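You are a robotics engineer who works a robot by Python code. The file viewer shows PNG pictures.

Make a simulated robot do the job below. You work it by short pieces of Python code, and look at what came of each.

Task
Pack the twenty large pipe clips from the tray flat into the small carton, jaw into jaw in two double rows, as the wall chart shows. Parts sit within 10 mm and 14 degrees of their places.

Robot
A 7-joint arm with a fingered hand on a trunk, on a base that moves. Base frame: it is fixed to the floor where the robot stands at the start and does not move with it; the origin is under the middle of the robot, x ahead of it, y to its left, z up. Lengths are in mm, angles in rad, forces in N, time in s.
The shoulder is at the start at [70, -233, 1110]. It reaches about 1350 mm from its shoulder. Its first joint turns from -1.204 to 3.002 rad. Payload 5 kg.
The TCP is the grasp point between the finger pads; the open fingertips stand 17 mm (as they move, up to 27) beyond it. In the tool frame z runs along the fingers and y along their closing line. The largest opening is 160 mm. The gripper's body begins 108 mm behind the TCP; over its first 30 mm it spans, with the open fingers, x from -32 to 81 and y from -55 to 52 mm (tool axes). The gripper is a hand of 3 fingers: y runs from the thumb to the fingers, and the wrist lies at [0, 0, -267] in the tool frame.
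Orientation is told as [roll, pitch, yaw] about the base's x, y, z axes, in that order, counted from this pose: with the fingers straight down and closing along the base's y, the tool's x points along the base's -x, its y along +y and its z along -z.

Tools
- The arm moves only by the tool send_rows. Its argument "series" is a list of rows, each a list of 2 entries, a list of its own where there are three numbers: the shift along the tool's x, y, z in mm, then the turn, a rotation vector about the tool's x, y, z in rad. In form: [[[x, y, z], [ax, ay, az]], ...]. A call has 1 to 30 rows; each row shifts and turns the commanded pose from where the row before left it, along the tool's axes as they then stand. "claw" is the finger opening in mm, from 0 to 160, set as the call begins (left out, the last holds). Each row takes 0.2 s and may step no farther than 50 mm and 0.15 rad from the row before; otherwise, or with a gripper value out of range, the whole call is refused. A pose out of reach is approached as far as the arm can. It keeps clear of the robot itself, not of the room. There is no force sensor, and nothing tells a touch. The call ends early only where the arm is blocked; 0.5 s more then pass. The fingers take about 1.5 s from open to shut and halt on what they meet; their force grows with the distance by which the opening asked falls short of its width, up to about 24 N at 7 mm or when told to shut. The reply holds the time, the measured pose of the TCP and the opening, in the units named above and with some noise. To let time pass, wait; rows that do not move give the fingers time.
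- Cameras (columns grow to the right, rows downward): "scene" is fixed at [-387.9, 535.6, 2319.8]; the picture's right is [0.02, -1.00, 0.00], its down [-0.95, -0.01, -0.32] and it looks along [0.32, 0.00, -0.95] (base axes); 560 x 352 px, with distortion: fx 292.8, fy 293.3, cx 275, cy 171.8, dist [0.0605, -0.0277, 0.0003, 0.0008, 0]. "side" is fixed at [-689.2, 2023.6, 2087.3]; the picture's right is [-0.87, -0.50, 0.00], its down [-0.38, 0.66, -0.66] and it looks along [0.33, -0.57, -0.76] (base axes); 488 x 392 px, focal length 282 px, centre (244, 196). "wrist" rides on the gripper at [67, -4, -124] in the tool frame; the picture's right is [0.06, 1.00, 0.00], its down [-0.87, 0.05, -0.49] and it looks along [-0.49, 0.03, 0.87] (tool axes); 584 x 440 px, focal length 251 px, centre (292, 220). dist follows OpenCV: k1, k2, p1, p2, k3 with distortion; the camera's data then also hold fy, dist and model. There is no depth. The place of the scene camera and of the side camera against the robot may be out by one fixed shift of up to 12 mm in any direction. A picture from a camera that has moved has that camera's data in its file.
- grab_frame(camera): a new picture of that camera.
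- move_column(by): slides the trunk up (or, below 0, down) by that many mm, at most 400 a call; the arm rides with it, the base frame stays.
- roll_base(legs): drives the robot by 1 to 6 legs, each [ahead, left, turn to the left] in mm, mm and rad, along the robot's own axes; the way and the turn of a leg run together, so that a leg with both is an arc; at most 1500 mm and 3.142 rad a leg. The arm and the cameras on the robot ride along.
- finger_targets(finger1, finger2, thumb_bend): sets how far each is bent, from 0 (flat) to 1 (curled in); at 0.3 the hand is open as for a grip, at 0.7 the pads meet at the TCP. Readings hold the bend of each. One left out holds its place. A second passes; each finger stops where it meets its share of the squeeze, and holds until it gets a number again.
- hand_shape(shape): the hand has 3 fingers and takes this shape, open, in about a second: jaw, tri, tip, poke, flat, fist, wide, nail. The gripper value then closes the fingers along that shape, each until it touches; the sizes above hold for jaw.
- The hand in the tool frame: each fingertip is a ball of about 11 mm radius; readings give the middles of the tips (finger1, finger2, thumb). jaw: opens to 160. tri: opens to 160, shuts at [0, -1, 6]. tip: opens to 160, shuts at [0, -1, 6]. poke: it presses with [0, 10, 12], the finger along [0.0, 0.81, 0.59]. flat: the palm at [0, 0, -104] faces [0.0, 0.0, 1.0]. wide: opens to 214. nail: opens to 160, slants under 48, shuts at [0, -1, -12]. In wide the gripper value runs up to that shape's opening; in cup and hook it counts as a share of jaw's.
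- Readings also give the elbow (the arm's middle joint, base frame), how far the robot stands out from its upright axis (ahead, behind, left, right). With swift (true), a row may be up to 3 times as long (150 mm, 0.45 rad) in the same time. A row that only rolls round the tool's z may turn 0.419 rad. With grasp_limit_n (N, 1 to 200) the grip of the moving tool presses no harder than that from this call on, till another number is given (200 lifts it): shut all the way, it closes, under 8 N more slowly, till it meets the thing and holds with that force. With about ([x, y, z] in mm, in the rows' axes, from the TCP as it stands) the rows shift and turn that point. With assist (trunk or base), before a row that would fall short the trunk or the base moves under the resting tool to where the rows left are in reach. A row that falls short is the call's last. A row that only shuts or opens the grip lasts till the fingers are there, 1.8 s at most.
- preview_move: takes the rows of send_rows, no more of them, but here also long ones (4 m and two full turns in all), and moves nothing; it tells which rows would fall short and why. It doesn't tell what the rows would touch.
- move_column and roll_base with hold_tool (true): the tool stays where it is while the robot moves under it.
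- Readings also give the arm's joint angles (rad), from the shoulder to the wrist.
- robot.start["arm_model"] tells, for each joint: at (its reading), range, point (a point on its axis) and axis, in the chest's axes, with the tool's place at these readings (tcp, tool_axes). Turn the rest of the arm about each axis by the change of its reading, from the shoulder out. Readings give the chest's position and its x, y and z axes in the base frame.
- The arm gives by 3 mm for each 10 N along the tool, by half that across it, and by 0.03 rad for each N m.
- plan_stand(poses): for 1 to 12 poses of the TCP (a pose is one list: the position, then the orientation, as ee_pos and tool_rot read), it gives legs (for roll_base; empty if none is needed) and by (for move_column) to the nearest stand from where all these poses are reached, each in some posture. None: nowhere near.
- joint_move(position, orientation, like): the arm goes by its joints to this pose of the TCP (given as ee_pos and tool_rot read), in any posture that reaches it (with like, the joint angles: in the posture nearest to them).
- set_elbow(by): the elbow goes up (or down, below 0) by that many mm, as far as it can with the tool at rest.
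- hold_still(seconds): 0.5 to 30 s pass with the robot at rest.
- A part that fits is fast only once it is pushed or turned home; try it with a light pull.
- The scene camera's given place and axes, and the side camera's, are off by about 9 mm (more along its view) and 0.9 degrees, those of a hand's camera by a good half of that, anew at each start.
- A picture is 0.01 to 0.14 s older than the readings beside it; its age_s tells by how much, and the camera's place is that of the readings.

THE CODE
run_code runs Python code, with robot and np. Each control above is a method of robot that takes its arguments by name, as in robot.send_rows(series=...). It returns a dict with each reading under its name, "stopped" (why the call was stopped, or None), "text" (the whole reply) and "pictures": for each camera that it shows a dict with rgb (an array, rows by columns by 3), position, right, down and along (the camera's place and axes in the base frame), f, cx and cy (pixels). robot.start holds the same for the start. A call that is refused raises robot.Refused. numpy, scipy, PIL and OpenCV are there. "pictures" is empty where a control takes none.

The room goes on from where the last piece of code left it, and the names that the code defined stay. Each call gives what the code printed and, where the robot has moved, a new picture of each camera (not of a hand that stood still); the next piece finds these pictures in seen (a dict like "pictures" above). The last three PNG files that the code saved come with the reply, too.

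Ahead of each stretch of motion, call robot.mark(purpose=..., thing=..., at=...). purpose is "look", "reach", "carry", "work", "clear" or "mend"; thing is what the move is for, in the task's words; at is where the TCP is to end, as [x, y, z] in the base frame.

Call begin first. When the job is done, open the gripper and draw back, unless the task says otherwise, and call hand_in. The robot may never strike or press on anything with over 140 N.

Request:
begin()

```text
The code runs in /workdir/runs/start0.
time: 0.0
ee_pos: [617.9, 258.5, 1066.6]
tool_rot: [-0.001, 0.003, -0.002]
finger_gap: 159.8
shape: jaw
bend: [0.3, 0.3, 0.3]
fingertips: [[15.7, 90.6, 7.1], [-14.7, 89.7, 6.1], [-0.1, -92.7, 5.1]]
joint angles: [2.185, -0.047, -1.644, 1.576, -1.461, 0.609, 1.635]
elbow: [527.8, -169.0, 1431.0]
trunk travel left (down, up): [-500.0, 440.0]
robot x, y, heading: [-1.5, -0.9, 0.001]
stands out: [674.0, 280.0, 360.0, 306.0]
chest position: [3.7, -0.9, 1108.7]
chest axes: [[1.0, 0.0, -0.0043], [0.0, 1.0, 0.0007], [0.0043, -0.0007, 1.0]]
at 0 s; pictures: scene, wrist, side
```

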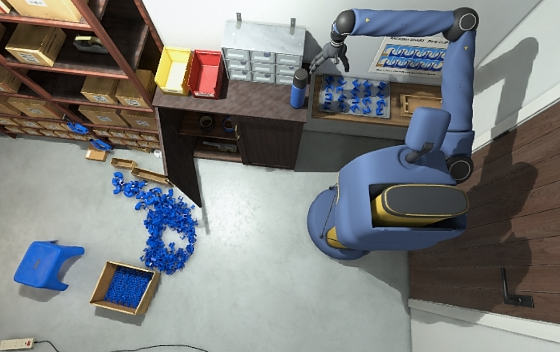

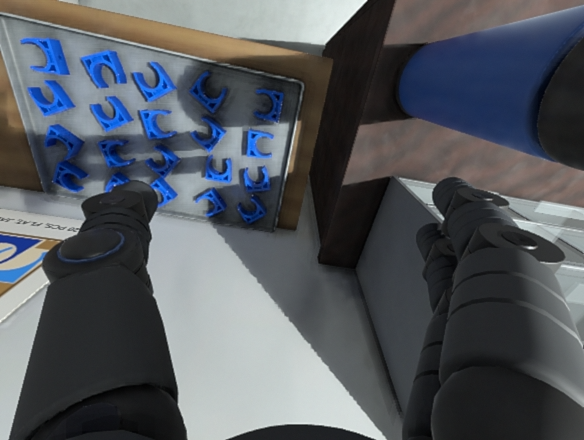

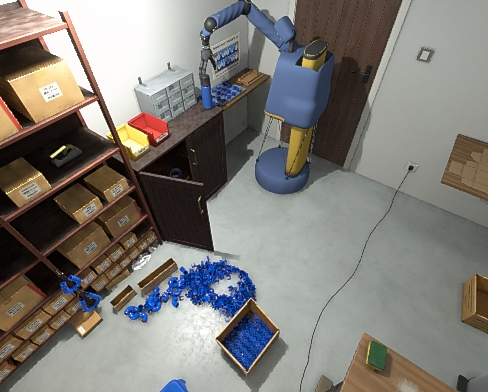

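```python
from PIL import Image
import cv2, json
print(robot.start.keys())
for k,v in robot.start.items():
    if k not in('pictures',): print(k, v)
P=robot.start['pictures']
for k,p in P.items():
    print(k,{a:b for a,b in p.items() if a!='rgb'})
def save(rgb,name,box=None,s=1):
    im=Image.fromarray(np.asarray(rgb).astype(np.uint8))
    if box: im=im.crop(box)
    im=im.resize((int(im.width*s),int(im.height*s)),Image.LANCZOS)
    im.save(name)
save(P['scene']['rgb'],'a.png',(290,0,490,140),6)
save(P['wrist']['rgb'],'b.png',(0,0,320,320),4)
save(P['side']['rgb'],'c.png',(180,0,300,130),8)
```

```text
dict_keys(['stopped', 'text', 'time', 'ee_pos', 'tool_rot', 'finger_gap', 'shape', 'bend', 'fingertips', 'joint angles', 'elbow', 'trunk travel left (down, up)', 'robot x, y, heading', 'stands out', 'chest position', 'chest axes', 'pictures', 'arm_model'])
stopped None
text time: 0.0
ee_pos: [617.9, 258.5, 1066.6]
tool_rot: [-0.001, 0.003, -0.002]
finger_gap: 159.8
shape: jaw
bend: [0.3, 0.3, 0.3]
fingertips: [[15.7, 90.6, 7.1], [-14.7, 89.7, 6.1], [-0.1, -92.7, 5.1]]
joint angles: [2.185, -0.047, -1.644, 1.576, -1.461, 0.609, 1.635]
elbow: [527.8, -169.0, 1431.0]
trunk travel left (down, up): [-500.0, 440.0]
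robot x, y, heading: [-1.5, -0.9, 0.001]
stands out: [674.0, 280.0, 360.0, 306.0]
chest position: [3.7, -0.9, 1108.7]
chest axes: [[1.0, 0.0, -0.0043], [0.0, 1.0, 0.0007], [0.0043, -0.0007, 1.0]]
time 0.0
ee_pos [617.9, 258.5, 1066.6]
tool_rot [-0.001, 0.003, -0.002]
finger_gap 159.8
shape jaw
bend [0.3, 0.3, 0.3]
fingertips [[15.7, 90.6, 7.1], [-14.7, 89.7, 6.1], [-0.1, -92.7, 5.1]]
joint angles [2.185, -0.047, -1.644, 1.576, -1.461, 0.609, 1.635]
elbow [527.8, -169.0, 1431.0]
trunk travel left (down, up) [-500.0, 440.0]
robot x, y, heading [-1.5, -0.9, 0.001]
stands out [674.0, 280.0, 360.0, 306.0]
chest position [3.7, -0.9, 1108.7]
chest axes [[1.0, 0.0, -0.0043], [0.0, 1.0, 0.0007], [0.0043, -0.0007, 1.0]]
arm_model {'at': [2.1848, -0.04782, -1.6448, 1.57568, -1.46067, 0.60947, 1.6345], 'range': [[-1.15192, 2.96706], [-0.40143, 2.56563], [-2.56563, 2.56563], [0.03491, 2.51327], [-1.46608, 1.46608], [-2.00713, 2.00713], [-3.00197, 3.00197]], 'point': [[65.2, -144.5, 0.9], [65.2, -232.4, 1.0], [202.3, -224.3, 98.5], [522.4, -167.8, 322.8], [553.1, 256.6, 305.8], [607.5, 260.0, 229.0], [607.9, 259.9, 174.0]], 'axis': [[0.0, -1.0, 0.0007], [0.5797, -0.0006, -0.8148], [0.8139, 0.0482, 0.579], [-0.581, 0.0744, 0.8105], [0.8139, 0.0531, 0.5786], [-0.0639, 0.998, -0.0017], [0.0076, -0.0012, -1.0]], 'slides': [False, False, False, False, False, False, False], 'tcp': [609.6, 259.6, -37.7], 'tool_axes': [[-1.0, -0.0002, -0.0076], [-0.0002, 1.0, -0.0012], [0.0076, -0.0012, -1.0]]}
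scene {'position': array([-387.9,  535.6, 2319.8]), 'right': array([ 0.0151, -0.9999,  0.    ]), 'down': array([-0.9476, -0.0143, -0.3191]), 'along': array([ 0.319 ,  0.0048, -0.9477]), 'f': 292.8, 'cx': 275.0, 'cy': 171.8, 'fy': 293.3, 'dist': array([ 0.0605, -0.0277,  0.0003,  0.0008,  0.    ]), 'model': 'radial', 'age_s': 0.1}
wrist {'position': array([ 553.3,  252.8, 1190.7]), 'right': array([-6.150e-02,  9.981e-01, -4.000e-04]), 'down': array([0.8696, 0.0537, 0.4907]), 'along': array([ 0.4899,  0.0299, -0.8713]), 'f': 251.4, 'cx': 292.0, 'cy': 220.0, 'age_s': 0.039}
side {'position': array([-689.2, 2023.6, 2087.3]), 'right': array([-0.8675, -0.4975,  0.    ]), 'down': array([-0.3757,  0.655 , -0.6556]), 'along': array([ 0.3262, -0.5687, -0.7551]), 'f': 281.6, 'cx': 244.0, 'cy': 196.0, 'age_s': 0.088}
at 0 s; pictures: a.png, b.png, c.png
```

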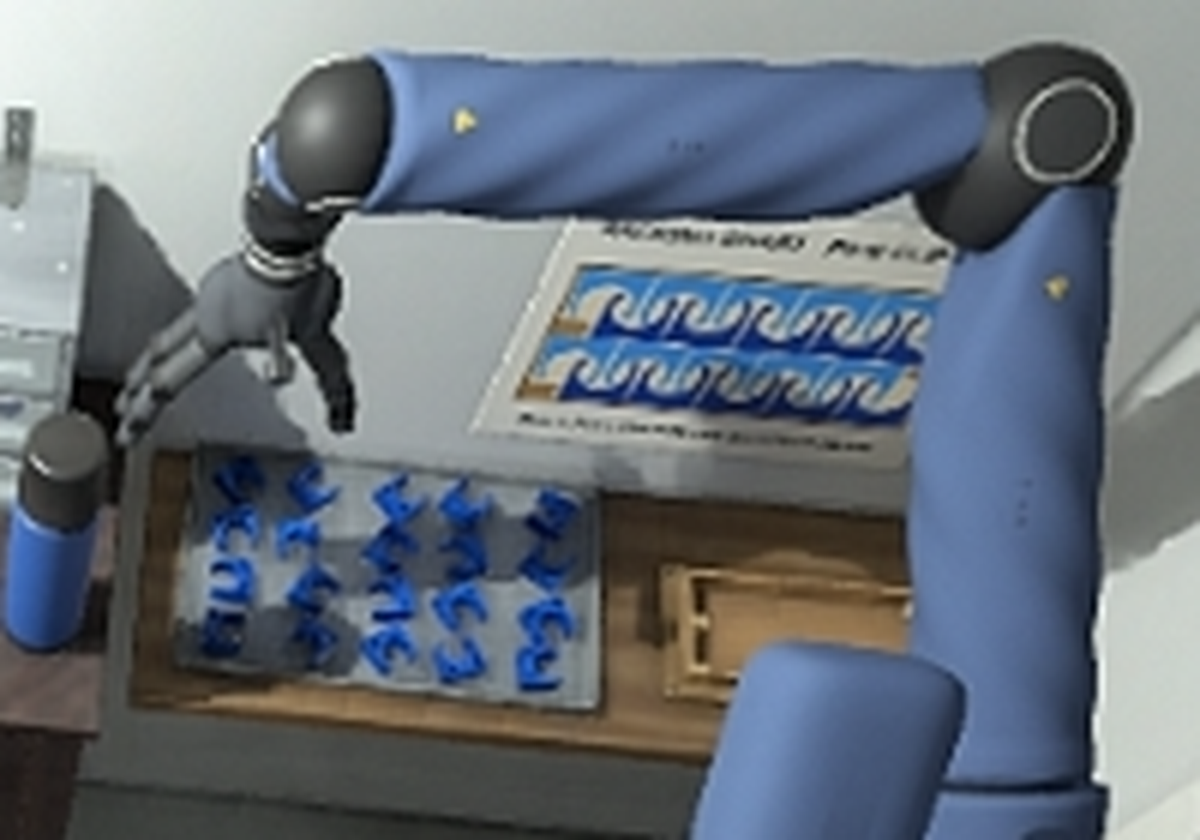

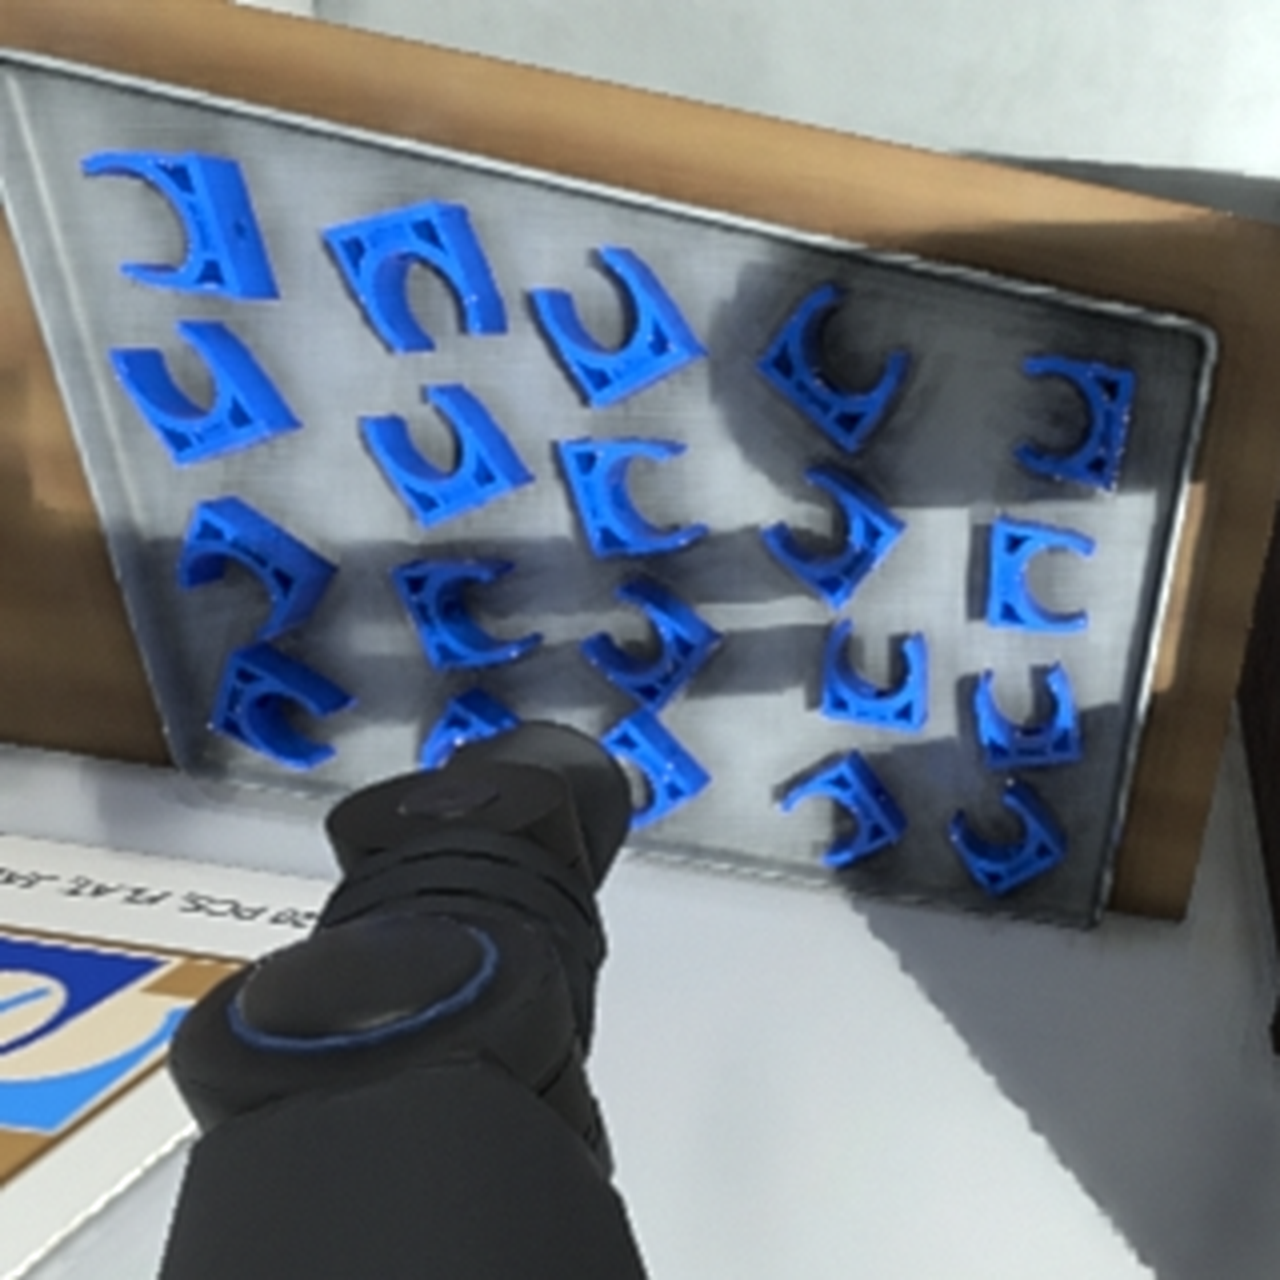

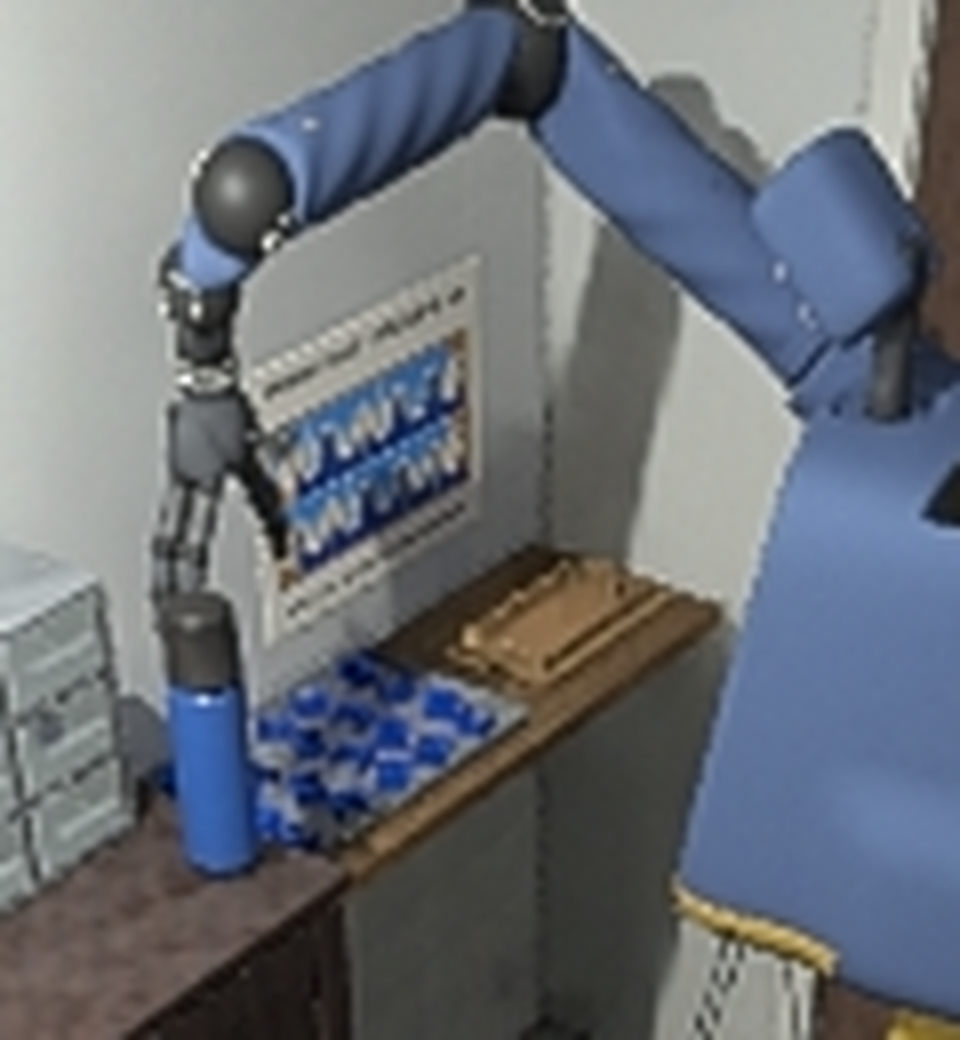

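```python
from scipy.spatial.transform import Rotation as Rot
def ray(p,uv):
    uv=np.atleast_2d(np.asarray(uv,float))
    fy=p.get('fy',p['f'])
    if 'dist' in p:
        K=np.array([[p['f'],0,p['cx']],[0,fy,p['cy']],[0,0,1]])
        n=cv2.undistortPoints(uv.reshape(-1,1,2),K,np.array(p['dist'])).reshape(-1,2)
    else:
        n=np.c_[(uv[:,0]-p['cx'])/p['f'],(uv[:,1]-p['cy'])/fy]
    d=n[:,:1]*p['right']+n[:,1:]*p['down']+p['along']
    return d/np.linalg.norm(d,axis=1,keepdims=True)
def proj(p,X):
    X=np.atleast_2d(np.asarray(X,float))-p['position']
    z=X@p['along']; x=X@p['right']/z; y=X@p['down']/z
    if 'dist' in p:
        k1,k2,p1,p2,k3=p['dist']; r2=x*x+y*y; g=1+k1*r2+k2*r2**2+k3*r2**3
        x,y=x*g+2*p1*x*y+p2*(r2+2*x*x), y*g+p1*(r2+2*y*y)+2*p2*x*y
    return np.c_[p['f']*x+p['cx'],p.get('fy',p['f'])*y+p['cy']]
def onz(p,uv,z):
    d=ray(p,uv); t=(z-p['position'][2])/d[:,2]
    return p['position']+d*t[:,None]
def tri(obs):
    A=np.zeros((3,3));b=np.zeros(3)
    for p,uv in obs:
        d=ray(p,uv)[0];M=np.eye(3)-np.outer(d,d);A+=M;b+=M@p['position']
    X=np.linalg.solve(A,b)
    return X,[np.round(proj(p,X)[0]-uv,1) for p,uv in obs]
S=lambda u,v:(P['scene'],np.array([290+u/6-.5,v/6-.5]))
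W=lambda u,v:(P['wrist'],np.array([u/4-.5,v/4-.5]))
D=lambda u,v:(P['side'],np.array([180+u/8-.5,v/8-.5]))
print('tray near-left',tri([S(178,665),W(1215,325)]))
print('tray far-left',tri([S(197,447),W(1100,925)]))
print('tray far-right',tri([S(603,487),W(185,775),D(365,648)]))
print('tray near-right',tri([S(600,710),W(-30,45),D(528,715)]))
print('shelf far-left',tri([S(153,450),W(1183,917)]))
print('chart bl',tri([S(472,430),D(270,648)]))
print('bottle top',tri([S(62,440),D(197,612)]))
print('bottle bottom',tri([S(42,630),D(220,862)]))
print('carton near-left',tri([S(668,695),D(530,688)]))
print('carton far-left',tri([S(664,567),D(445,652)]))
```

```text
tray near-left (array([556.41924072, 273.88711278, 715.39827841]), [array([0.4, 0.1]), array([1.5, 0.7])])
tray far-left (array([945.53481995, 222.38626247, 556.88676018]), [array([-0.3, -0.5]), array([-0.8, -1.1])])
tray far-right (array([ 753.99341631, -158.56124585,  772.68951569]), [array([ 0.6, -3. ]), array([10.2, -2.7]), array([ 1.6, -0. ])])
tray near-right (array([ 503.18543629, -128.58751755,  767.35559326]), [array([-0. , -3.5]), array([15.,  4.]), array([2.4, 0. ])])
shelf far-left (array([904.7936889 , 281.12640109, 605.60088488]), [array([-0.3, -0.6]), array([-0.7, -1.4])])
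chart bl (array([784.96414874,  -7.1080134 , 820.30338881]), [array([-0.5, -2.9]), array([1.6, 1.1])])
bottle top (array([ 546.81675303,  430.72789261, 1107.50549569]), [array([-0.6, -2.6]), array([1.4, 1.1])])
bottle bottom (array([539.50509983, 431.83641329, 850.91000703]), [array([-1., -4.]), array([2.5, 1.5])])
carton near-left (array([ 539.79249586, -201.77284737,  744.86864607]), [array([-1. , -4.4]), array([2.6, 1.3])])
carton far-left (array([ 672.33013969, -211.20572549,  754.55860021]), [array([-0.6, -3.1]), array([1.7, 1. ])])
at 0 s; pictures: none, as the robot has not moved
```

```python
def ortho(p,z,x0,x1,y0,y1,s=2.0,interp=cv2.INTER_CUBIC):
    # image: up=+x, left=+y
    xs=np.arange(x1,x0,-1/s); ys=np.arange(y1,y0,-1/s)
    Y,X=np.meshgrid(ys,xs)
    pts=np.c_[X.ravel(),Y.ravel(),np.full(X.size,z)]
    uv=proj(p,pts).astype(np.float32)
    return cv2.remap(np.asarray(p['rgb']).astype(np.uint8),uv[:,0].reshape(X.shape),uv[:,1].reshape(X.shape),interp)
def grid(im,x1,y1,s,step=50):
    im=im.copy();H,Wd=im.shape[:2]
    for x in np.arange(np.floor(x1/step)*step,x1-H/s,-step):
        r=int(round((x1-x)*s)); cv2.line(im,(0,r),(12,r),(255,255,0),1); cv2.putText(im,str(int(x)),(14,r+4),0,0.4,(255,255,0),1)
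        for y in np.arange(np.floor(y1/step)*step,y1-Wd/s,-step):
            c=int(round((y1-y)*s)); cv2.drawMarker(im,(c,r),(255,255,0),0,5,1)
    for y in np.arange(np.floor(y1/step)*step,y1-Wd/s,-step):
        c=int(round((y1-y)*s)); cv2.putText(im,str(int(y)),(c-12,12),0,0.4,(255,255,0),1)
    return im
save(grid(ortho(P['wrist'],775,450,850,-200,350,2.2),850,350,2.2),'a.png')
fr=[robot.grab_frame(camera='scene')['pictures']['scene'] for i in range(8)]
sc=dict(fr[0]); sc['rgb']=np.mean([f['rgb'] for f in fr],0)
save(grid(ortho(sc,765,400,900,-600,450,1.3),900,450,1.3,100),'b.png')
```

```text
at 0 s; pictures: a.png, b.png
```

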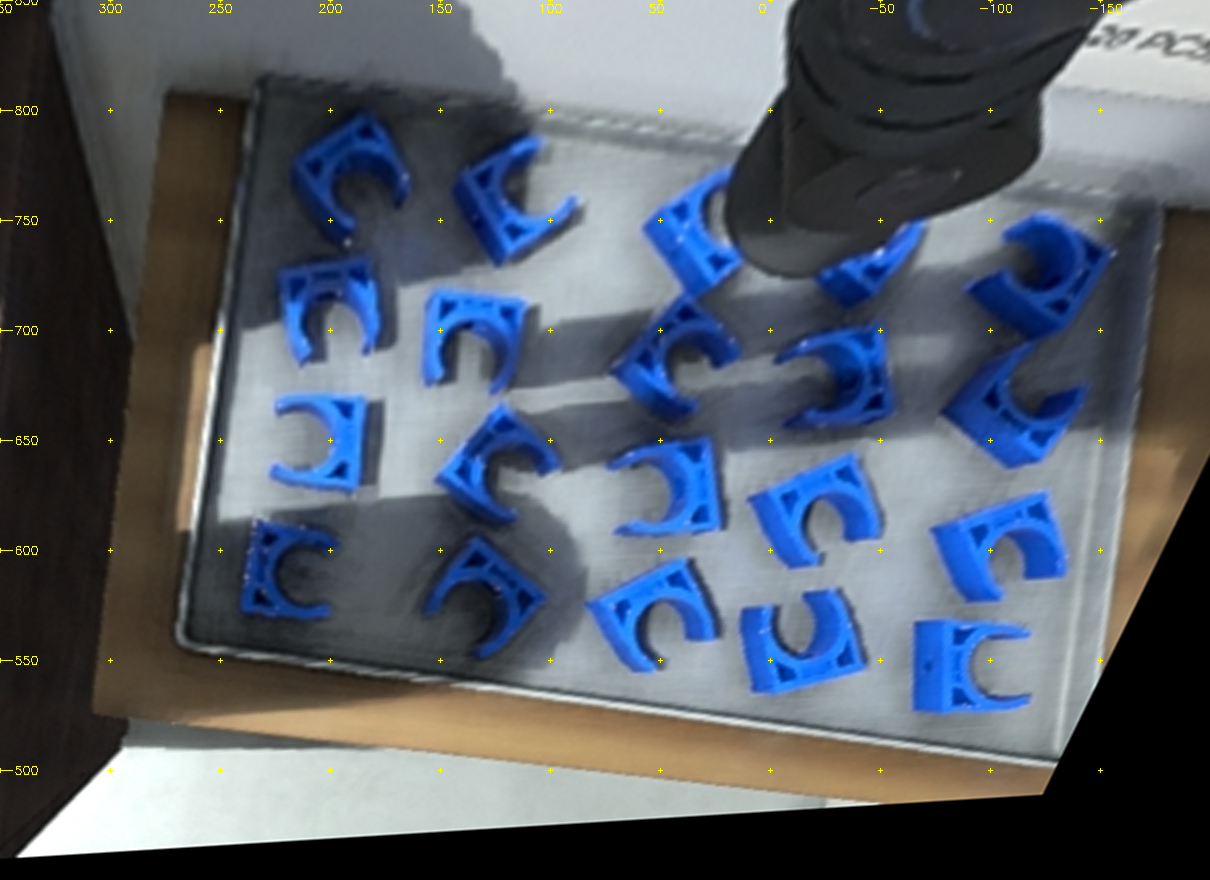

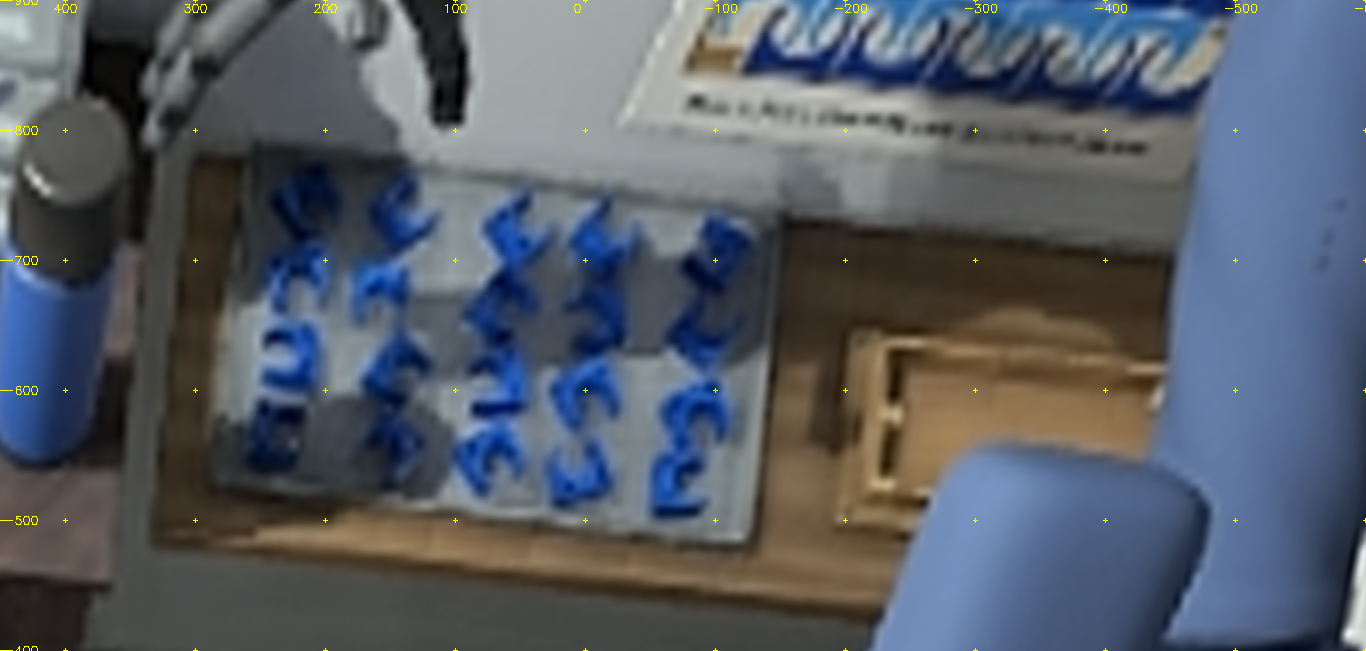

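```python
R0=np.diag([-1.,1,-1])
def rpy2R(r): return Rot.from_euler('xyz',r).as_matrix()@R0
def R2rpy(R): return Rot.from_matrix(R@R0).as_euler('xyz')
cmd={'p':np.array(robot.start['ee_pos'],float),'R':rpy2R(robot.start['tool_rot'])}
def rows_from(poses,p0=None,Rr=None):
    p=cmd['p'] if p0 is None else p0; R=cmd['R'] if Rr is None else Rr
    rows=[]
    for q,Q in poses:
        rows.append([ (R.T@(q-p)).tolist(), Rot.from_matrix(R.T@Q).as_rotvec().tolist()]); p,R=q,Q
    return rows
def line(p0,Ra,p1,Rb,step=40,astep=0.13,n=None,ease=True):
    p0=np.array(p0,float);p1=np.array(p1,float)
    rv=Rot.from_matrix(Ra.T@Rb).as_rotvec()
    k=1.25 if ease else 1
    if n is None: n=int(max(1,np.ceil(k*np.linalg.norm(p1-p0)/step),np.ceil(k*np.linalg.norm(rv)/astep)))
    out=[]
    for i in range(1,n+1):
        t=i/n
        if ease: t=0.55*t+0.45*(3*t*t-2*t**3)
        out.append((p0+(p1-p0)*t,Ra@Rot.from_rotvec(rv*t).as_matrix()))
    return out
last={}
def send(poses,**kw):
    global last
    rows=rows_from(poses)
    r=robot.send_rows(series=rows,**kw)
    cmd['p'],cmd['R']=poses[-1][0].copy(),poses[-1][1].copy()
    last=r
    e=np.array(r['ee_pos'])-cmd['p']; er=Rot.from_matrix(rpy2R(r['tool_rot'])@cmd['R'].T).as_rotvec()
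    print('t',r['time'],'pos',r['ee_pos'],'err',np.round(e,1),np.round(er,3),'gap',r['finger_gap'],'stop',r['stopped'])
    return r
Rl=rpy2R([0,-0.42,-0.1])
print(Rl)
pl=np.array([540,-270,980.])
ps=line(cmd['p'],cmd['R'],pl,Rl)
print(len(ps),robot.preview_move(series=rows_from(ps))['text'])
```

```text
[[-0.9085273   0.09983342  0.40572335]
 [ 0.09115679  0.99500417 -0.04070812]
 [-0.40776045  0.         -0.91308894]]
17 would fall short: row 15, 17 (row 15: joint 3, 4 at its end (1 is at the shoulder); short by 10.0 mm and 0.035 rad; the last pose is in reach with the trunk moved by -100.0 mm; with assist the robot looks for a place from which the rows are in reach)
fingertips at the last pose, as now bent (base frame): [[539.0, -179.0, 967.0], [567.0, -182.0, 980.0], [534.0, -361.0, 975.0]]
at 0 s; pictures: scene, wrist, side
```

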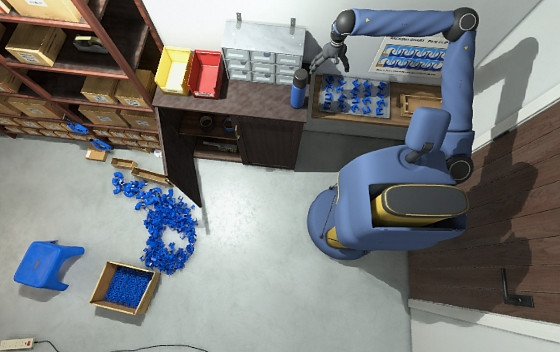

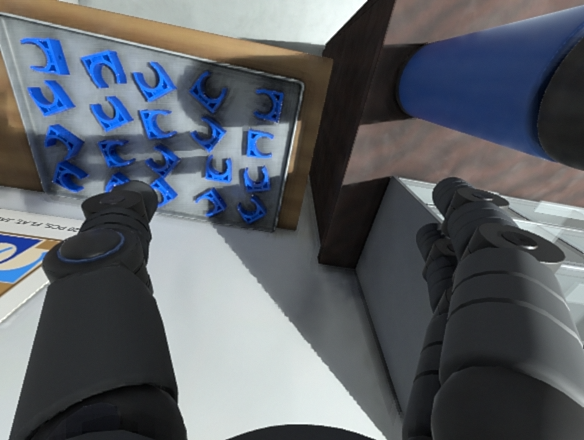

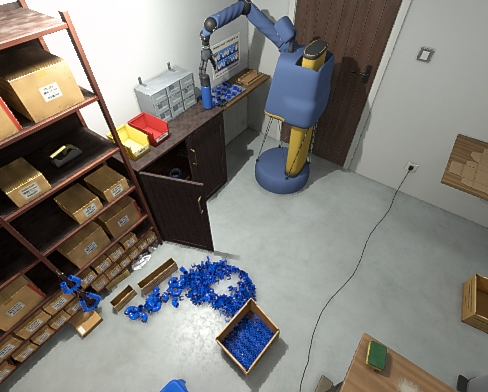

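```python
print(onz(P['scene'],[[409,255],[409,300],[411,345]],0))
print(onz(P['side'],[D(535,545)[1],D(722,605)[1],D(350,870)[1]],750))
print(onz(P['side'],[[345,168],[400,190],[480,225]],0))
save(P['scene']['rgb'],'a.png',(280,0,560,352),3.5)
save(P['side']['rgb'],'b.png',(180,0,420,220),5)
AM=robot.start['arm_model']
def fk(q):
    T=np.eye(4);pts=[]
    for i in range(7):
        a=np.array(AM['axis'][i]);a/=np.linalg.norm(a);p=np.array(AM['point'][i])
        pts.append(T[:3,:3]@p+T[:3,3])
        Ri=Rot.from_rotvec(a*(q[i]-AM['at'][i])).as_matrix()
        Ti=np.eye(4);Ti[:3,:3]=Ri;Ti[:3,3]=p-Ri@p
        T=T@Ti
    return T[:3,:3]@np.array(AM['tcp'])+T[:3,3],T[:3,:3]@np.array(AM['tool_axes']).T,np.array(pts)
print(fk(robot.start['joint angles']))
```

```text
[[-250.90525046 -470.15942756    0.        ]
 [-559.33581875 -426.20442259    0.        ]
 [-838.28876007 -399.13469497    0.        ]]
[[ 747.55510573 -530.94177799  750.        ]
 [ 463.05045404 -504.11361089  750.        ]
 [ 542.21562817  236.31413808  750.        ]]
[[ -530.62118985  -433.86778024     0.        ]
 [-1101.43299285  -393.57696619     0.        ]
 [-1804.42235353  -306.19738064     0.        ]]
(array([609.71914667, 259.39235678, -37.13790802]), array([[-9.99994974e-01,  4.36164570e-04,  8.22494346e-03],
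       [ 4.41219148e-04,  1.00000052e+00, -4.99062798e-04],
       [-8.22539809e-03, -4.93957779e-04, -9.99995651e-01]]), array([[  65.2       , -144.5       ,    0.9       ],
       [  65.19999231, -232.4       ,    1.        ],
       [ 202.28580565, -224.43793532,   98.53130423],
       [ 522.36093389, -168.2561973 ,  322.94671056],
       [ 553.04006027,  256.16128058,  306.35015454],
       [ 607.45250809,  259.60547226,  229.56094263],
       [ 607.88687538,  259.54402626,  174.56114672]]))
at 0 s; pictures: a.png, b.png
```

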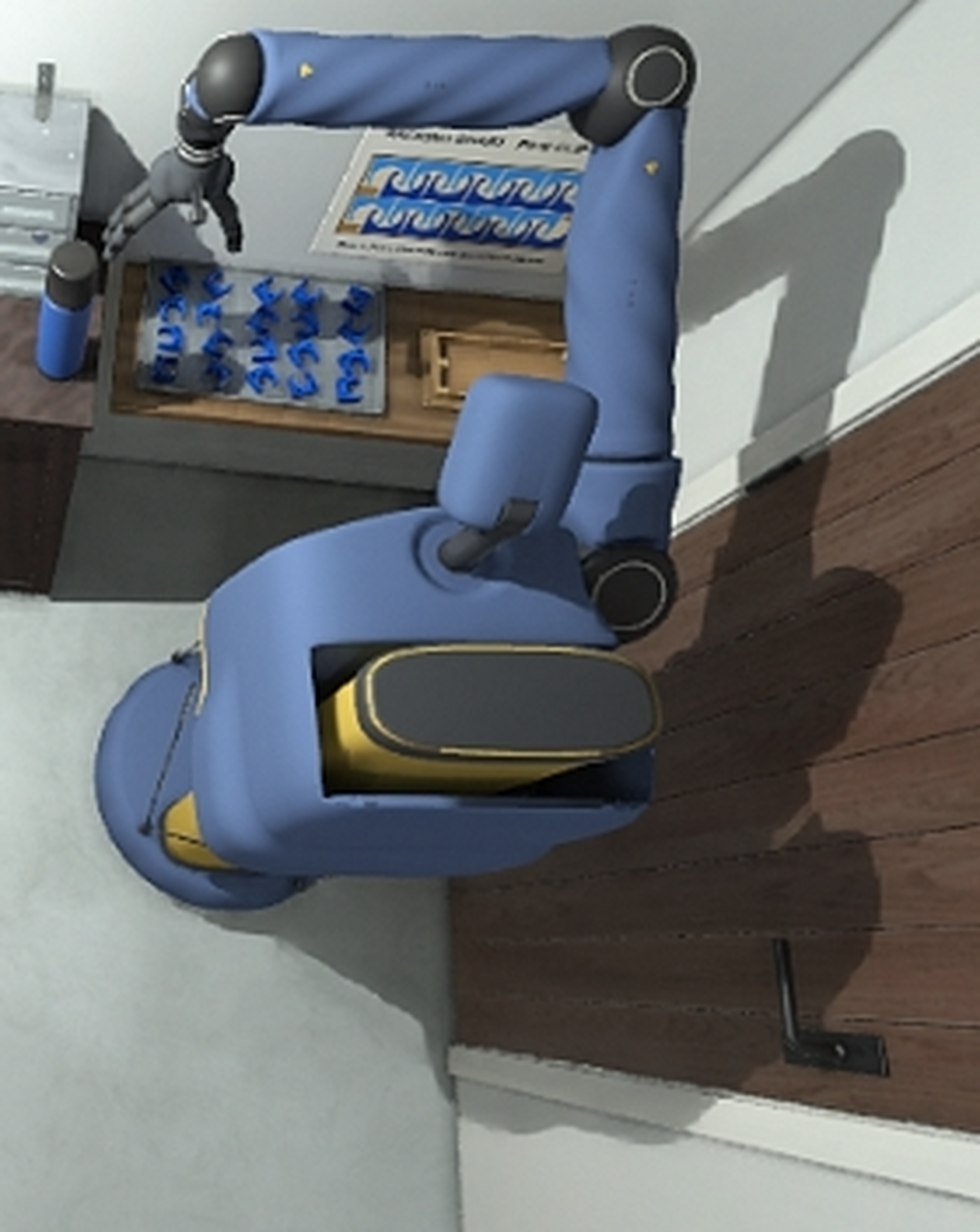

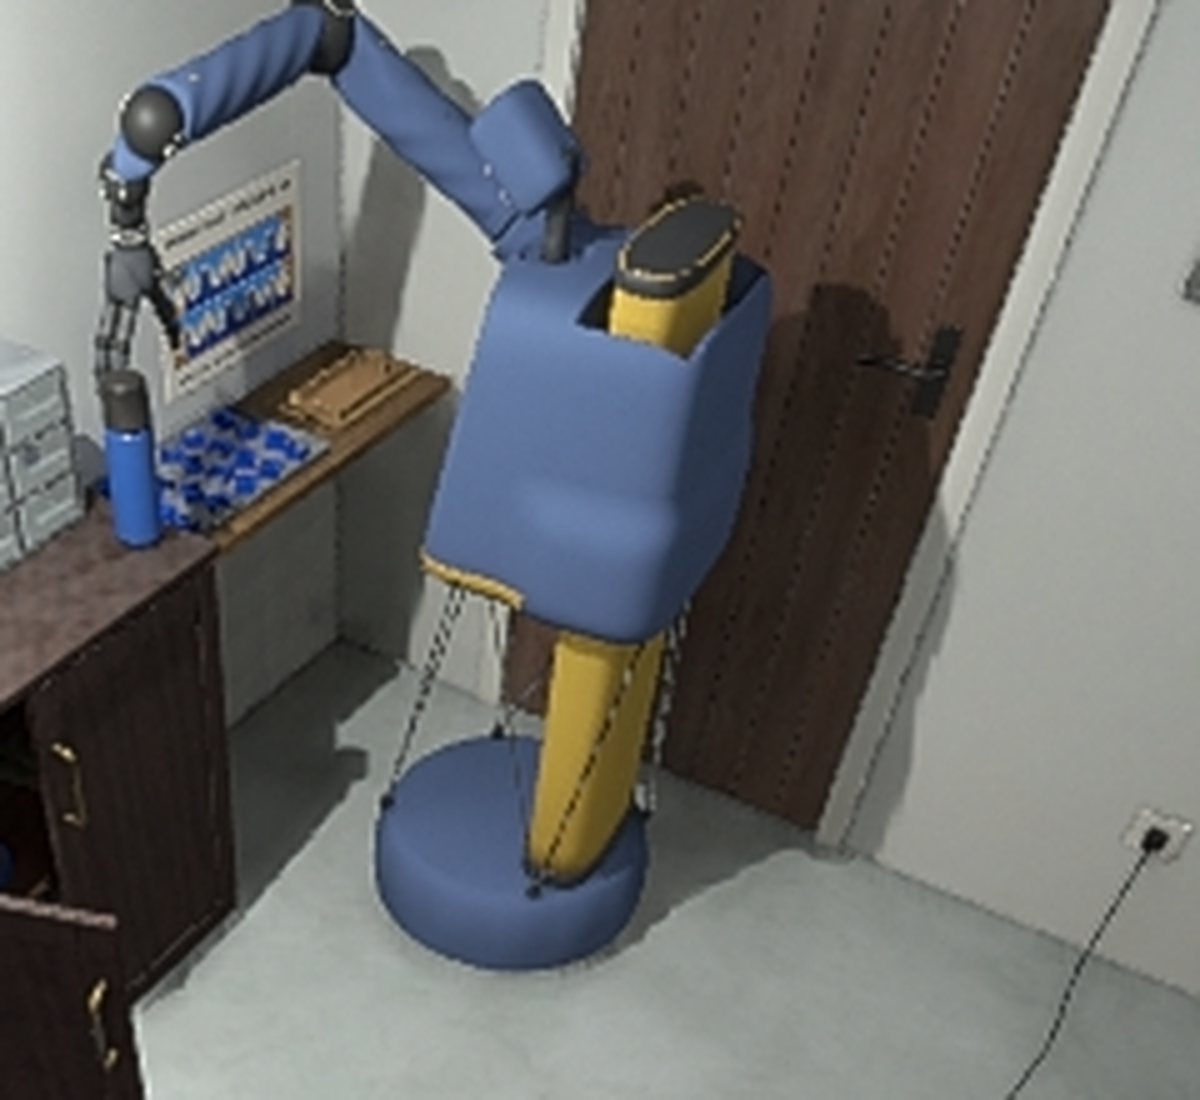

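```python
from scipy.optimize import least_squares
lo=np.array(AM['range'])[:,0];hi=np.array(AM['range'])[:,1]
def ik_family(p,R,chest,heading=0,q0=None):
    Hm=Rot.from_euler('z',heading).as_matrix()
    pc=Hm.T@(np.array(p)-chest); Rc=Hm.T@R
    out=[]
    q=np.array(robot.start['joint angles'] if q0 is None else q0)
    for q3 in np.arange(-2.4,1.01,0.3):
        def f(x):
            qq=np.r_[x[:2],q3,x[2:]];a,B,_=fk(qq)
            return np.r_[(a-pc)/300,Rot.from_matrix(B@Rc.T).as_rotvec()]
        l=np.delete(lo,2).copy();h=np.delete(hi,2).copy();l[-1]=-7;h[-1]=7
        x0=np.clip(np.delete(q,2),l+1e-3,h-1e-3)
        s=least_squares(f,x0,bounds=(l,h),max_nfev=60)
        if s.cost<1e-6:
            q=np.r_[s.x[:2],q3,s.x[2:]];out.append((q.copy(),fk(q)[2]@Hm.T+chest))
    return out
for ch in ([4,0,1109],[4,200,1109],[4,200,1300]):
  for p in ([570,-440,775],[590,-240,775],[750,180,775]):
    print('chest',ch,'p',p)
    for q,pts in ik_family(p,rpy2R([0,0,-0.1]),np.array(ch)):
        print('   ',np.round(q,2),'elbow',np.round(pts[3]),'w',np.round(pts[4]))
```

```text
chest [4, 0, 1109] p [570, -440, 775]
    [ 2.27  1.14 -2.4   2.19 -1.27  0.12  1.05] elbow [ 282. -733. 1254.] w [ 561. -433. 1135.]
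    [ 2.05  1.21 -2.1   2.19 -1.41  0.09  1.04] elbow [ 280. -747. 1198.] w [ 563. -435. 1136.]
    [-0.62  2.22  0.3   2.21 -0.94  0.19  1.1 ] elbow [ 300. -672. 1375.] w [ 555. -431. 1134.]
    [-0.78  2.05  0.6   2.2  -1.19  0.14  1.06] elbow [ 285. -721. 1287.] w [ 559. -432. 1135.]
    [-0.99  1.96  0.9   2.19 -1.35  0.1   1.04] elbow [ 281. -742. 1223.] w [ 562. -434. 1135.]
chest [4, 0, 1109] p [590, -240, 775]
    [ 2.22  0.7  -2.4   2.25 -0.99  0.16  1.5 ] elbow [ 441. -573. 1360.] w [ 575. -237. 1135.]
    [ 2.01  0.82 -2.1   2.24 -1.23  0.12  1.47] elbow [ 446. -619. 1270.] w [ 579. -238. 1135.]
    [ 1.79  0.87 -1.8   2.24 -1.44  0.08  1.45] elbow [ 450. -639. 1189.] w [ 583. -238. 1136.]
    [-0.84  2.53  0.6   2.26 -0.85  0.18  1.52] elbow [ 439. -538. 1405.] w [ 573. -237. 1134.]
    [-1.03  2.37  0.9   2.25 -1.12  0.14  1.48] elbow [ 443. -601. 1311.] w [ 577. -238. 1135.]
chest [4, 0, 1109] p [750, 180, 775]
    [ 2.16 -0.16 -2.4   1.6  -0.63  0.56  1.88] elbow [ 542. -118. 1393.] w [ 701.  170. 1121.]
    [ 1.96 -0.02 -2.1   1.55 -1.04  0.41  1.67] elbow [ 593. -186. 1310.] w [ 712.  180. 1128.]
    [ 1.76  0.05 -1.8   1.49 -1.37  0.21  1.54] elbow [ 623. -222. 1210.] w [ 730.  183. 1134.]
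chest [4, 200, 1109] p [570, -440, 775]
    [-0.38  2.05 -0.    1.96 -1.02  0.26  0.66] elbow [ 201. -530. 1338.] w [ 557. -419. 1133.]
    [-0.48  1.84  0.3   1.93 -1.31  0.16  0.59] elbow [ 175. -570. 1238.] w [ 563. -427. 1135.]
    [-0.68  1.75  0.6   1.92 -1.44  0.1   0.56] elbow [ 170. -581. 1186.] w [ 566. -431. 1135.]
chest [4, 200, 1109] p [590, -240, 775]
    [ 2.25  1.11 -2.4   2.15 -1.25  0.13  1.04] elbow [ 297. -525. 1261.] w [ 580. -232. 1135.]
    [ 2.04  1.18 -2.1   2.14 -1.4   0.1   1.02] elbow [ 294. -540. 1203.] w [ 583. -234. 1135.]
    [-0.64  2.26  0.3   2.17 -0.9   0.21  1.09] elbow [ 315. -459. 1383.] w [ 574. -229. 1134.]
    [-0.8   2.08  0.6   2.15 -1.16  0.16  1.05] elbow [ 300. -511. 1295.] w [ 578. -231. 1135.]
    [-1.    1.99  0.9   2.14 -1.34  0.11  1.03] elbow [ 295. -534. 1229.] w [ 581. -234. 1135.]
chest [4, 200, 1109] p [750, 180, 775]
    [ 2.15  0.18 -2.4   1.81 -0.77  0.41  1.65] elbow [ 550. -110. 1393.] w [ 712.  181. 1128.]
    [ 1.96  0.32 -2.1   1.77 -1.11  0.29  1.52] elbow [ 578. -178. 1303.] w [ 723.  184. 1132.]
    [ 1.76  0.39 -1.8   1.74 -1.39  0.15  1.44] elbow [ 594. -212. 1205.] w [ 736.  183. 1135.]
chest [4, 200, 1300] p [570, -440, 775]
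    [ 1.94  1.35 -2.4   1.83 -1.1  -0.04  0.54] elbow [ 215. -575. 1329.] w [ 571. -443. 1136.]
    [ 1.7   1.39 -2.1   1.82 -1.18 -0.07  0.51] elbow [ 203. -579. 1300.] w [ 573. -446. 1136.]
    [ 1.45  1.41 -1.8   1.82 -1.24 -0.1   0.49] elbow [ 194. -581. 1278.] w [ 574. -449. 1135.]
    [ 1.19  1.41 -1.5   1.81 -1.29 -0.13  0.48] elbow [ 188. -581. 1257.] w [ 574. -451. 1135.]
    [ 0.93  1.4  -1.2   1.8  -1.34 -0.16  0.46] elbow [ 181. -580. 1236.] w [ 575. -454. 1135.]
    [ 0.68  1.38 -0.9   1.8  -1.41 -0.19  0.45] elbow [ 175. -578. 1210.] w [ 576. -457. 1134.]
    [-1.1   1.82  0.6   1.84 -1.05 -0.02  0.55] elbow [ 224. -572. 1346.] w [ 571. -441. 1136.]
chest [4, 200, 1300] p [590, -240, 775]
    [ 1.88  1.07 -2.4   2.04 -1.01 -0.1   0.98] elbow [ 357. -512. 1365.] w [ 597. -246. 1135.]
    [ 1.67  1.14 -2.1   2.03 -1.16 -0.15  0.94] elbow [ 332. -530. 1309.] w [ 600. -249. 1135.]
    [ 1.44  1.18 -1.8   2.02 -1.28 -0.19  0.91] elbow [ 314. -538. 1262.] w [ 603. -252. 1134.]
    [ 1.21  1.19 -1.5   2.01 -1.39 -0.23  0.89] elbow [ 300. -539. 1218.] w [ 605. -255. 1133.]
chest [4, 200, 1300] p [750, 180, 775]
    [ 1.84  0.17 -2.4   1.69 -0.77  0.19  1.58] elbow [ 613. -104. 1427.] w [ 733.  182. 1134.]
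    [ 1.67  0.3  -2.1   1.66 -1.07  0.06  1.44] elbow [ 614. -170. 1339.] w [ 745.  181. 1136.]
    [ 1.48  0.37 -1.8   1.63 -1.31 -0.09  1.35] elbow [ 603. -203. 1246.] w [ 758.  177. 1135.]
at 0 s; pictures: none, as the robot has not moved
```

```python
rng=np.random.default_rng(0)
def wallR(pt): return (pt[...,1]+490+0.1*pt[...,0])/1.005   # clearance to right wall
def fam2(p,R,chest,heading=0):
    Hm=Rot.from_euler('z',heading).as_matrix()
    pc=Hm.T@(np.array(p)-chest); Rc=Hm.T@R
    out=[]
    for q3 in np.arange(-2.5,0.8,0.4):
        def f(x):
            qq=np.r_[x[:2],q3,x[2:]];a,B,_=fk(qq)
            return np.r_[(a-pc)/300,Rot.from_matrix(B@Rc.T).as_rotvec()]
        l=np.delete(lo,2).copy();h=np.delete(hi,2).copy();l[-1]=-7;h[-1]=7
        for x0 in ([1.8,.6,1.6,-1,0,1],[0.5,0.5,1.4,-0.8,-1,0.5]):
            s=least_squares(f,x0,bounds=(l,h),max_nfev=30)
            if s.cost<1e-6:
                q=np.r_[s.x[:2],q3,s.x[2:]];out.append((q.copy(),fk(q)[2]@Hm.T+chest));break
    return out
for ch in ([4,0,1540],[4,250,1540],[4,420,1300]):
  for p in ([570,-440,775],[590,-240,775],[750,180,775],[540,200,775]):
    print('chest',ch,'p',p)
    for q,pts in fam2(p,rpy2R([0,0,-0.1]),np.array(ch)):
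        print('   ',np.round(q,2),'elbow',np.round(pts[3]),'clr',round(wallR(pts[3])))
```

```text
chest [4, 0, 1540] p [570, -440, 775]
    [ 1.49  0.88 -2.5   1.77 -0.6  -0.21  0.9 ] elbow [ 442. -650. 1484.] clr -115
    [ 1.26  1.01 -2.1   1.75 -0.81 -0.29  0.77] elbow [ 376. -689. 1424.] clr -161
    [ 0.99  1.06 -1.7   1.73 -0.97 -0.37  0.68] elbow [ 325. -703. 1368.] clr -180
    [ 0.71  1.05 -1.3   1.72 -1.11 -0.46  0.6 ] elbow [ 280. -702. 1312.] clr -183
    [ 0.44  0.98 -0.9   1.7  -1.27 -0.56  0.52] elbow [ 236. -684. 1249.] clr -169
    [ 0.23  0.84 -0.5   1.67 -1.47 -0.72  0.43] elbow [ 192. -638. 1171.] clr -128
    [ 0.1  -0.15  0.7   1.75 -0.83 -1.81 -1.35] elbow [ 156. -176.  988.] clr 328
chest [4, 0, 1540] p [590, -240, 775]
    [ 1.49  0.53 -2.5   1.8  -0.63 -0.25  1.27] elbow [ 561. -497. 1475.] clr 49
    [ 1.27  0.7  -2.1   1.78 -0.9  -0.36  1.12] elbow [ 494. -570. 1391.] clr -30
    [ 1.01  0.77 -1.7   1.76 -1.11 -0.48  1.  ] elbow [ 430. -598. 1311.] clr -64
    [ 0.74  0.76 -1.3   1.74 -1.3  -0.61  0.9 ] elbow [ 369. -595. 1232.] clr -68
    [-0.01 -0.17  0.3   1.79 -0.77 -1.81 -1.02] elbow [ 104. -148.  986.] clr 351
chest [4, 0, 1540] p [750, 180, 775]
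    [ 1.44 -0.23 -2.5   1.12 -0.69  0.23  1.62] elbow [ 603.  -82. 1444.] clr 466
    [ 1.28 -0.1  -2.1   1.05 -1.   -0.01  1.32] elbow [ 597. -144. 1365.] clr 403
    [ 1.1  -0.04 -1.7   0.98 -1.21 -0.32  1.09] elbow [ 567. -175. 1284.] clr 370
    [ 0.92 -0.04 -1.3   0.93 -1.35 -0.67  0.9 ] elbow [ 523. -176. 1212.] clr 364
    [ 0.76 -0.09 -0.9   0.9  -1.42 -1.04  0.7 ] elbow [ 470. -153. 1154.] clr 382
    [ 0.59 -0.19 -0.5   0.93 -1.34 -1.43  0.39] elbow [ 405. -111. 1106.] clr 417
chest [4, 0, 1540] p [540, 200, 775]
    [ 1.49 -0.28 -2.5   1.56 -0.66 -0.06  1.95] elbow [ 599.  -54. 1472.] clr 494
    [ 1.25 -0.06 -2.1   1.51 -1.04 -0.29  1.68] elbow [ 594. -166. 1347.] clr 381
    [ 0.98  0.04 -1.7   1.46 -1.34 -0.57  1.49] elbow [ 534. -219. 1224.] clr 323
    [ 0.07 -0.21 -0.5   1.54 -0.8  -1.77 -0.16] elbow [ 145.  -98. 1000.] clr 405
chest [4, 250, 1540] p [570, -440, 775]
    [ 1.49  1.11 -2.5   1.47 -0.57  0.05  0.51] elbow [ 335. -476. 1490.] clr 48
    [ 1.25  1.2  -2.1   1.45 -0.74 -0.03  0.38] elbow [ 288. -493. 1450.] clr 26
    [ 0.98  1.23 -1.7   1.44 -0.86 -0.1   0.28] elbow [ 253. -499. 1413.] clr 16
    [ 0.7   1.22 -1.3   1.42 -0.98 -0.18  0.2 ] elbow [ 223. -498. 1375.] clr 14
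    [ 0.44  1.17 -0.9   1.4  -1.09 -0.28  0.11] elbow [ 194. -489. 1331.] clr 20
    [ 0.22  1.07 -0.5   1.37 -1.23 -0.43  0.01] elbow [ 166. -467. 1271.] clr 40
    [ 0.11  0.89 -0.1   1.33 -1.42 -0.67 -0.12] elbow [ 146. -415. 1189.] clr 89
chest [4, 250, 1540] p [590, -240, 775]
    [ 1.5   0.92 -2.5   1.69 -0.6  -0.14  0.82] elbow [ 426. -414. 1488.] clr 118
    [ 1.27  1.04 -2.1   1.67 -0.8  -0.22  0.69] elbow [ 364. -449. 1431.] clr 77
    [ 1.    1.08 -1.7   1.65 -0.95 -0.3   0.59] elbow [ 317. -461. 1378.] clr 60
    [ 0.73  1.08 -1.3   1.64 -1.09 -0.39  0.51] elbow [ 276. -460. 1325.] clr 58
    [ 0.47  1.01 -0.9   1.62 -1.23 -0.51  0.42] elbow [ 236. -444. 1265.] clr 70
    [ 0.26  0.88 -0.5   1.59 -1.42 -0.67  0.33] elbow [ 198. -403. 1190.] clr 106
    [ 0.13 -0.07  0.7   1.68 -0.71 -1.79 -1.46] elbow [174.  34. 988.] clr 538
chest [4, 250, 1540] p [750, 180, 775]
    [ 1.5   0.15 -2.5   1.41 -0.63  0.07  1.42] elbow [ 624.  -46. 1475.] clr 504
    [ 1.32  0.31 -2.1   1.37 -0.94 -0.12  1.18] elbow [ 593. -123. 1390.] clr 424
    [ 1.11  0.38 -1.7   1.32 -1.17 -0.34  1.  ] elbow [ 547. -157. 1300.] clr 386
    [ 0.9   0.37 -1.3   1.28 -1.36 -0.58  0.85] elbow [ 495. -154. 1216.] clr 383
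    [ 0.26 -0.1  -0.1   1.43 -0.49 -1.72 -0.86] elbow [ 251.   76. 1011.] clr 588
chest [4, 250, 1540] p [540, 200, 775]
    [ 1.48  0.18 -2.5   1.83 -0.66 -0.29  1.65] elbow [ 621.  -60. 1465.] clr 489
    [ 1.25  0.39 -2.1   1.8  -0.99 -0.43  1.46] elbow [ 567. -168. 1355.] clr 377
    [ 0.97  0.49 -1.7   1.77 -1.26 -0.59  1.33] elbow [ 493. -211. 1250.] clr 326
    [-0.1  -0.15 -0.1   1.83 -0.73 -1.8  -0.66] elbow [ 53. 103. 985.] clr 595
chest [4, 420, 1300] p [570, -440, 775]
    [ 1.99  1.39 -2.5   1.4  -1.08  0.16  0.11] elbow [ 194. -361. 1325.] clr 148
    [ 1.69  1.43 -2.1   1.38 -1.17  0.09  0.06] elbow [ 182. -364. 1296.] clr 144
    [ 1.36  1.44 -1.7   1.37 -1.23  0.04  0.03] elbow [ 174. -365. 1274.] clr 142
    [ 1.02  1.44 -1.3   1.35 -1.29 -0.01  0.  ] elbow [ 168. -364. 1253.] clr 142
    [ 0.7   1.42 -0.9   1.34 -1.36 -0.07 -0.03] elbow [ 162. -363. 1228.] clr 143
    [ 0.42  1.35 -0.5   1.31 -1.46 -0.17 -0.07] elbow [ 157. -357. 1189.] clr 148
    [-0.85  2.05 -0.1   1.47 -0.59  0.39  0.41] elbow [ 284. -314. 1441.] clr 204
    [-0.94  1.83  0.3   1.42 -0.94  0.25  0.19] elbow [ 217. -352. 1366.] clr 159
chest [4, 420, 1300] p [590, -240, 775]
    [ 2.    1.31 -2.5   1.77 -1.05  0.02  0.51] elbow [ 235. -348. 1345.] clr 164
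    [ 1.7   1.37 -2.1   1.75 -1.17 -0.04  0.47] elbow [ 216. -356. 1302.] clr 155
    [ 1.37  1.39 -1.7   1.74 -1.26 -0.09  0.44] elbow [ 204. -358. 1269.] clr 152
    [ 1.03  1.38 -1.3   1.73 -1.33 -0.13  0.42] elbow [ 195. -358. 1239.] clr 151
    [ 0.71  1.35 -0.9   1.72 -1.42 -0.19  0.39] elbow [ 186. -354. 1202.] clr 154
    [-0.94  1.96  0.3   1.78 -0.87  0.09  0.58] elbow [ 270. -328. 1404.] clr 188
chest [4, 420, 1300] p [750, 180, 775]
    [ 1.89  0.5  -2.5   1.78 -0.77  0.14  1.3 ] elbow [ 557.  -61. 1432.] clr 482
    [ 1.67  0.66 -2.1   1.74 -1.1   0.    1.16] elbow [ 532. -131. 1329.] clr 410
    [ 1.41  0.73 -1.7   1.71 -1.36 -0.14  1.08] elbow [ 508. -157. 1229.] clr 382
chest [4, 420, 1300] p [540, 200, 775]
    [ 1.9   0.6  -2.5   2.23 -0.81 -0.19  1.53] elbow [ 530. -109. 1429.] clr 432
    [ 1.63  0.78 -2.1   2.22 -1.15 -0.24  1.47] elbow [ 491. -185. 1311.] clr 353
    [ 1.34  0.85 -1.7   2.21 -1.41 -0.3   1.44] elbow [ 456. -211. 1206.] clr 323
at 0 s; pictures: none, as the robot has not moved
```

```python
print(onz(P['scene'],[[200,206],[185,160],[300,168],[198,225]],0))
robot.mark(purpose='reach',thing='pipe clips in the tray',at=[618,258,1067])
r=robot.move_column(by=250,hold_tool=True);print(r['text'])
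r=robot.roll_base(legs=[[0,420,0]],hold_tool=True);print(r['text'])
```

```text
[[  95.36270951 1143.95130135    0.        ]
 [ 486.36204185 1307.94494901    0.        ]
 [ 429.71414015  338.09667622    0.        ]
 [ -55.26812393 1144.38997008    0.        ]]
time: 4.2
ee_pos: [617.9, 258.6, 1066.0]
tool_rot: [-0.001, 0.003, -0.002]
finger_gap: 159.8
shape: jaw
bend: [0.3, 0.3, 0.3]
fingertips: [[15.0, 90.4, 6.9], [-15.6, 89.9, 6.6], [-0.1, -92.7, 5.1]]
joint angles: [1.904, -0.068, -1.798, 1.707, -1.278, 0.293, 1.778]
elbow: [602.0, -159.7, 1529.9]
trunk travel left (down, up): [-750.0, 190.0]
robot x, y, heading: [-1.5, -0.9, 0.001]
stands out: [689.0, 280.0, 361.0, 308.0]
chest position: [7.4, -0.8, 1356.7]
chest axes: [[1.0, 0.0, -0.0047], [0.0, 1.0, 0.0007], [0.0047, -0.0007, 1.0]]
time: 13.1
ee_pos: [617.0, 258.6, 1067.4]
tool_rot: [0.001, 0.003, 0.0]
finger_gap: 159.8
shape: jaw
bend: [0.3, 0.3, 0.3]
fingertips: [[15.0, 90.4, 6.9], [-15.6, 89.9, 6.6], [-0.1, -92.7, 5.1]]
joint angles: [1.981, 0.675, -1.939, 2.185, -1.306, 0.197, 1.477]
elbow: [497.6, -137.6, 1529.1]
trunk travel left (down, up): [-750.0, 190.0]
robot x, y, heading: [-1.0, 418.6, 0.003]
stands out: [666.0, 280.0, 280.0, 654.0]
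chest position: [4.5, 415.0, 1360.0]
chest axes: [[1.0, 0.002, -0.0043], [-0.002, 1.0, 0.0038], [0.0043, -0.0038, 1.0]]
at 13 s; pictures: scene, wrist, side
```

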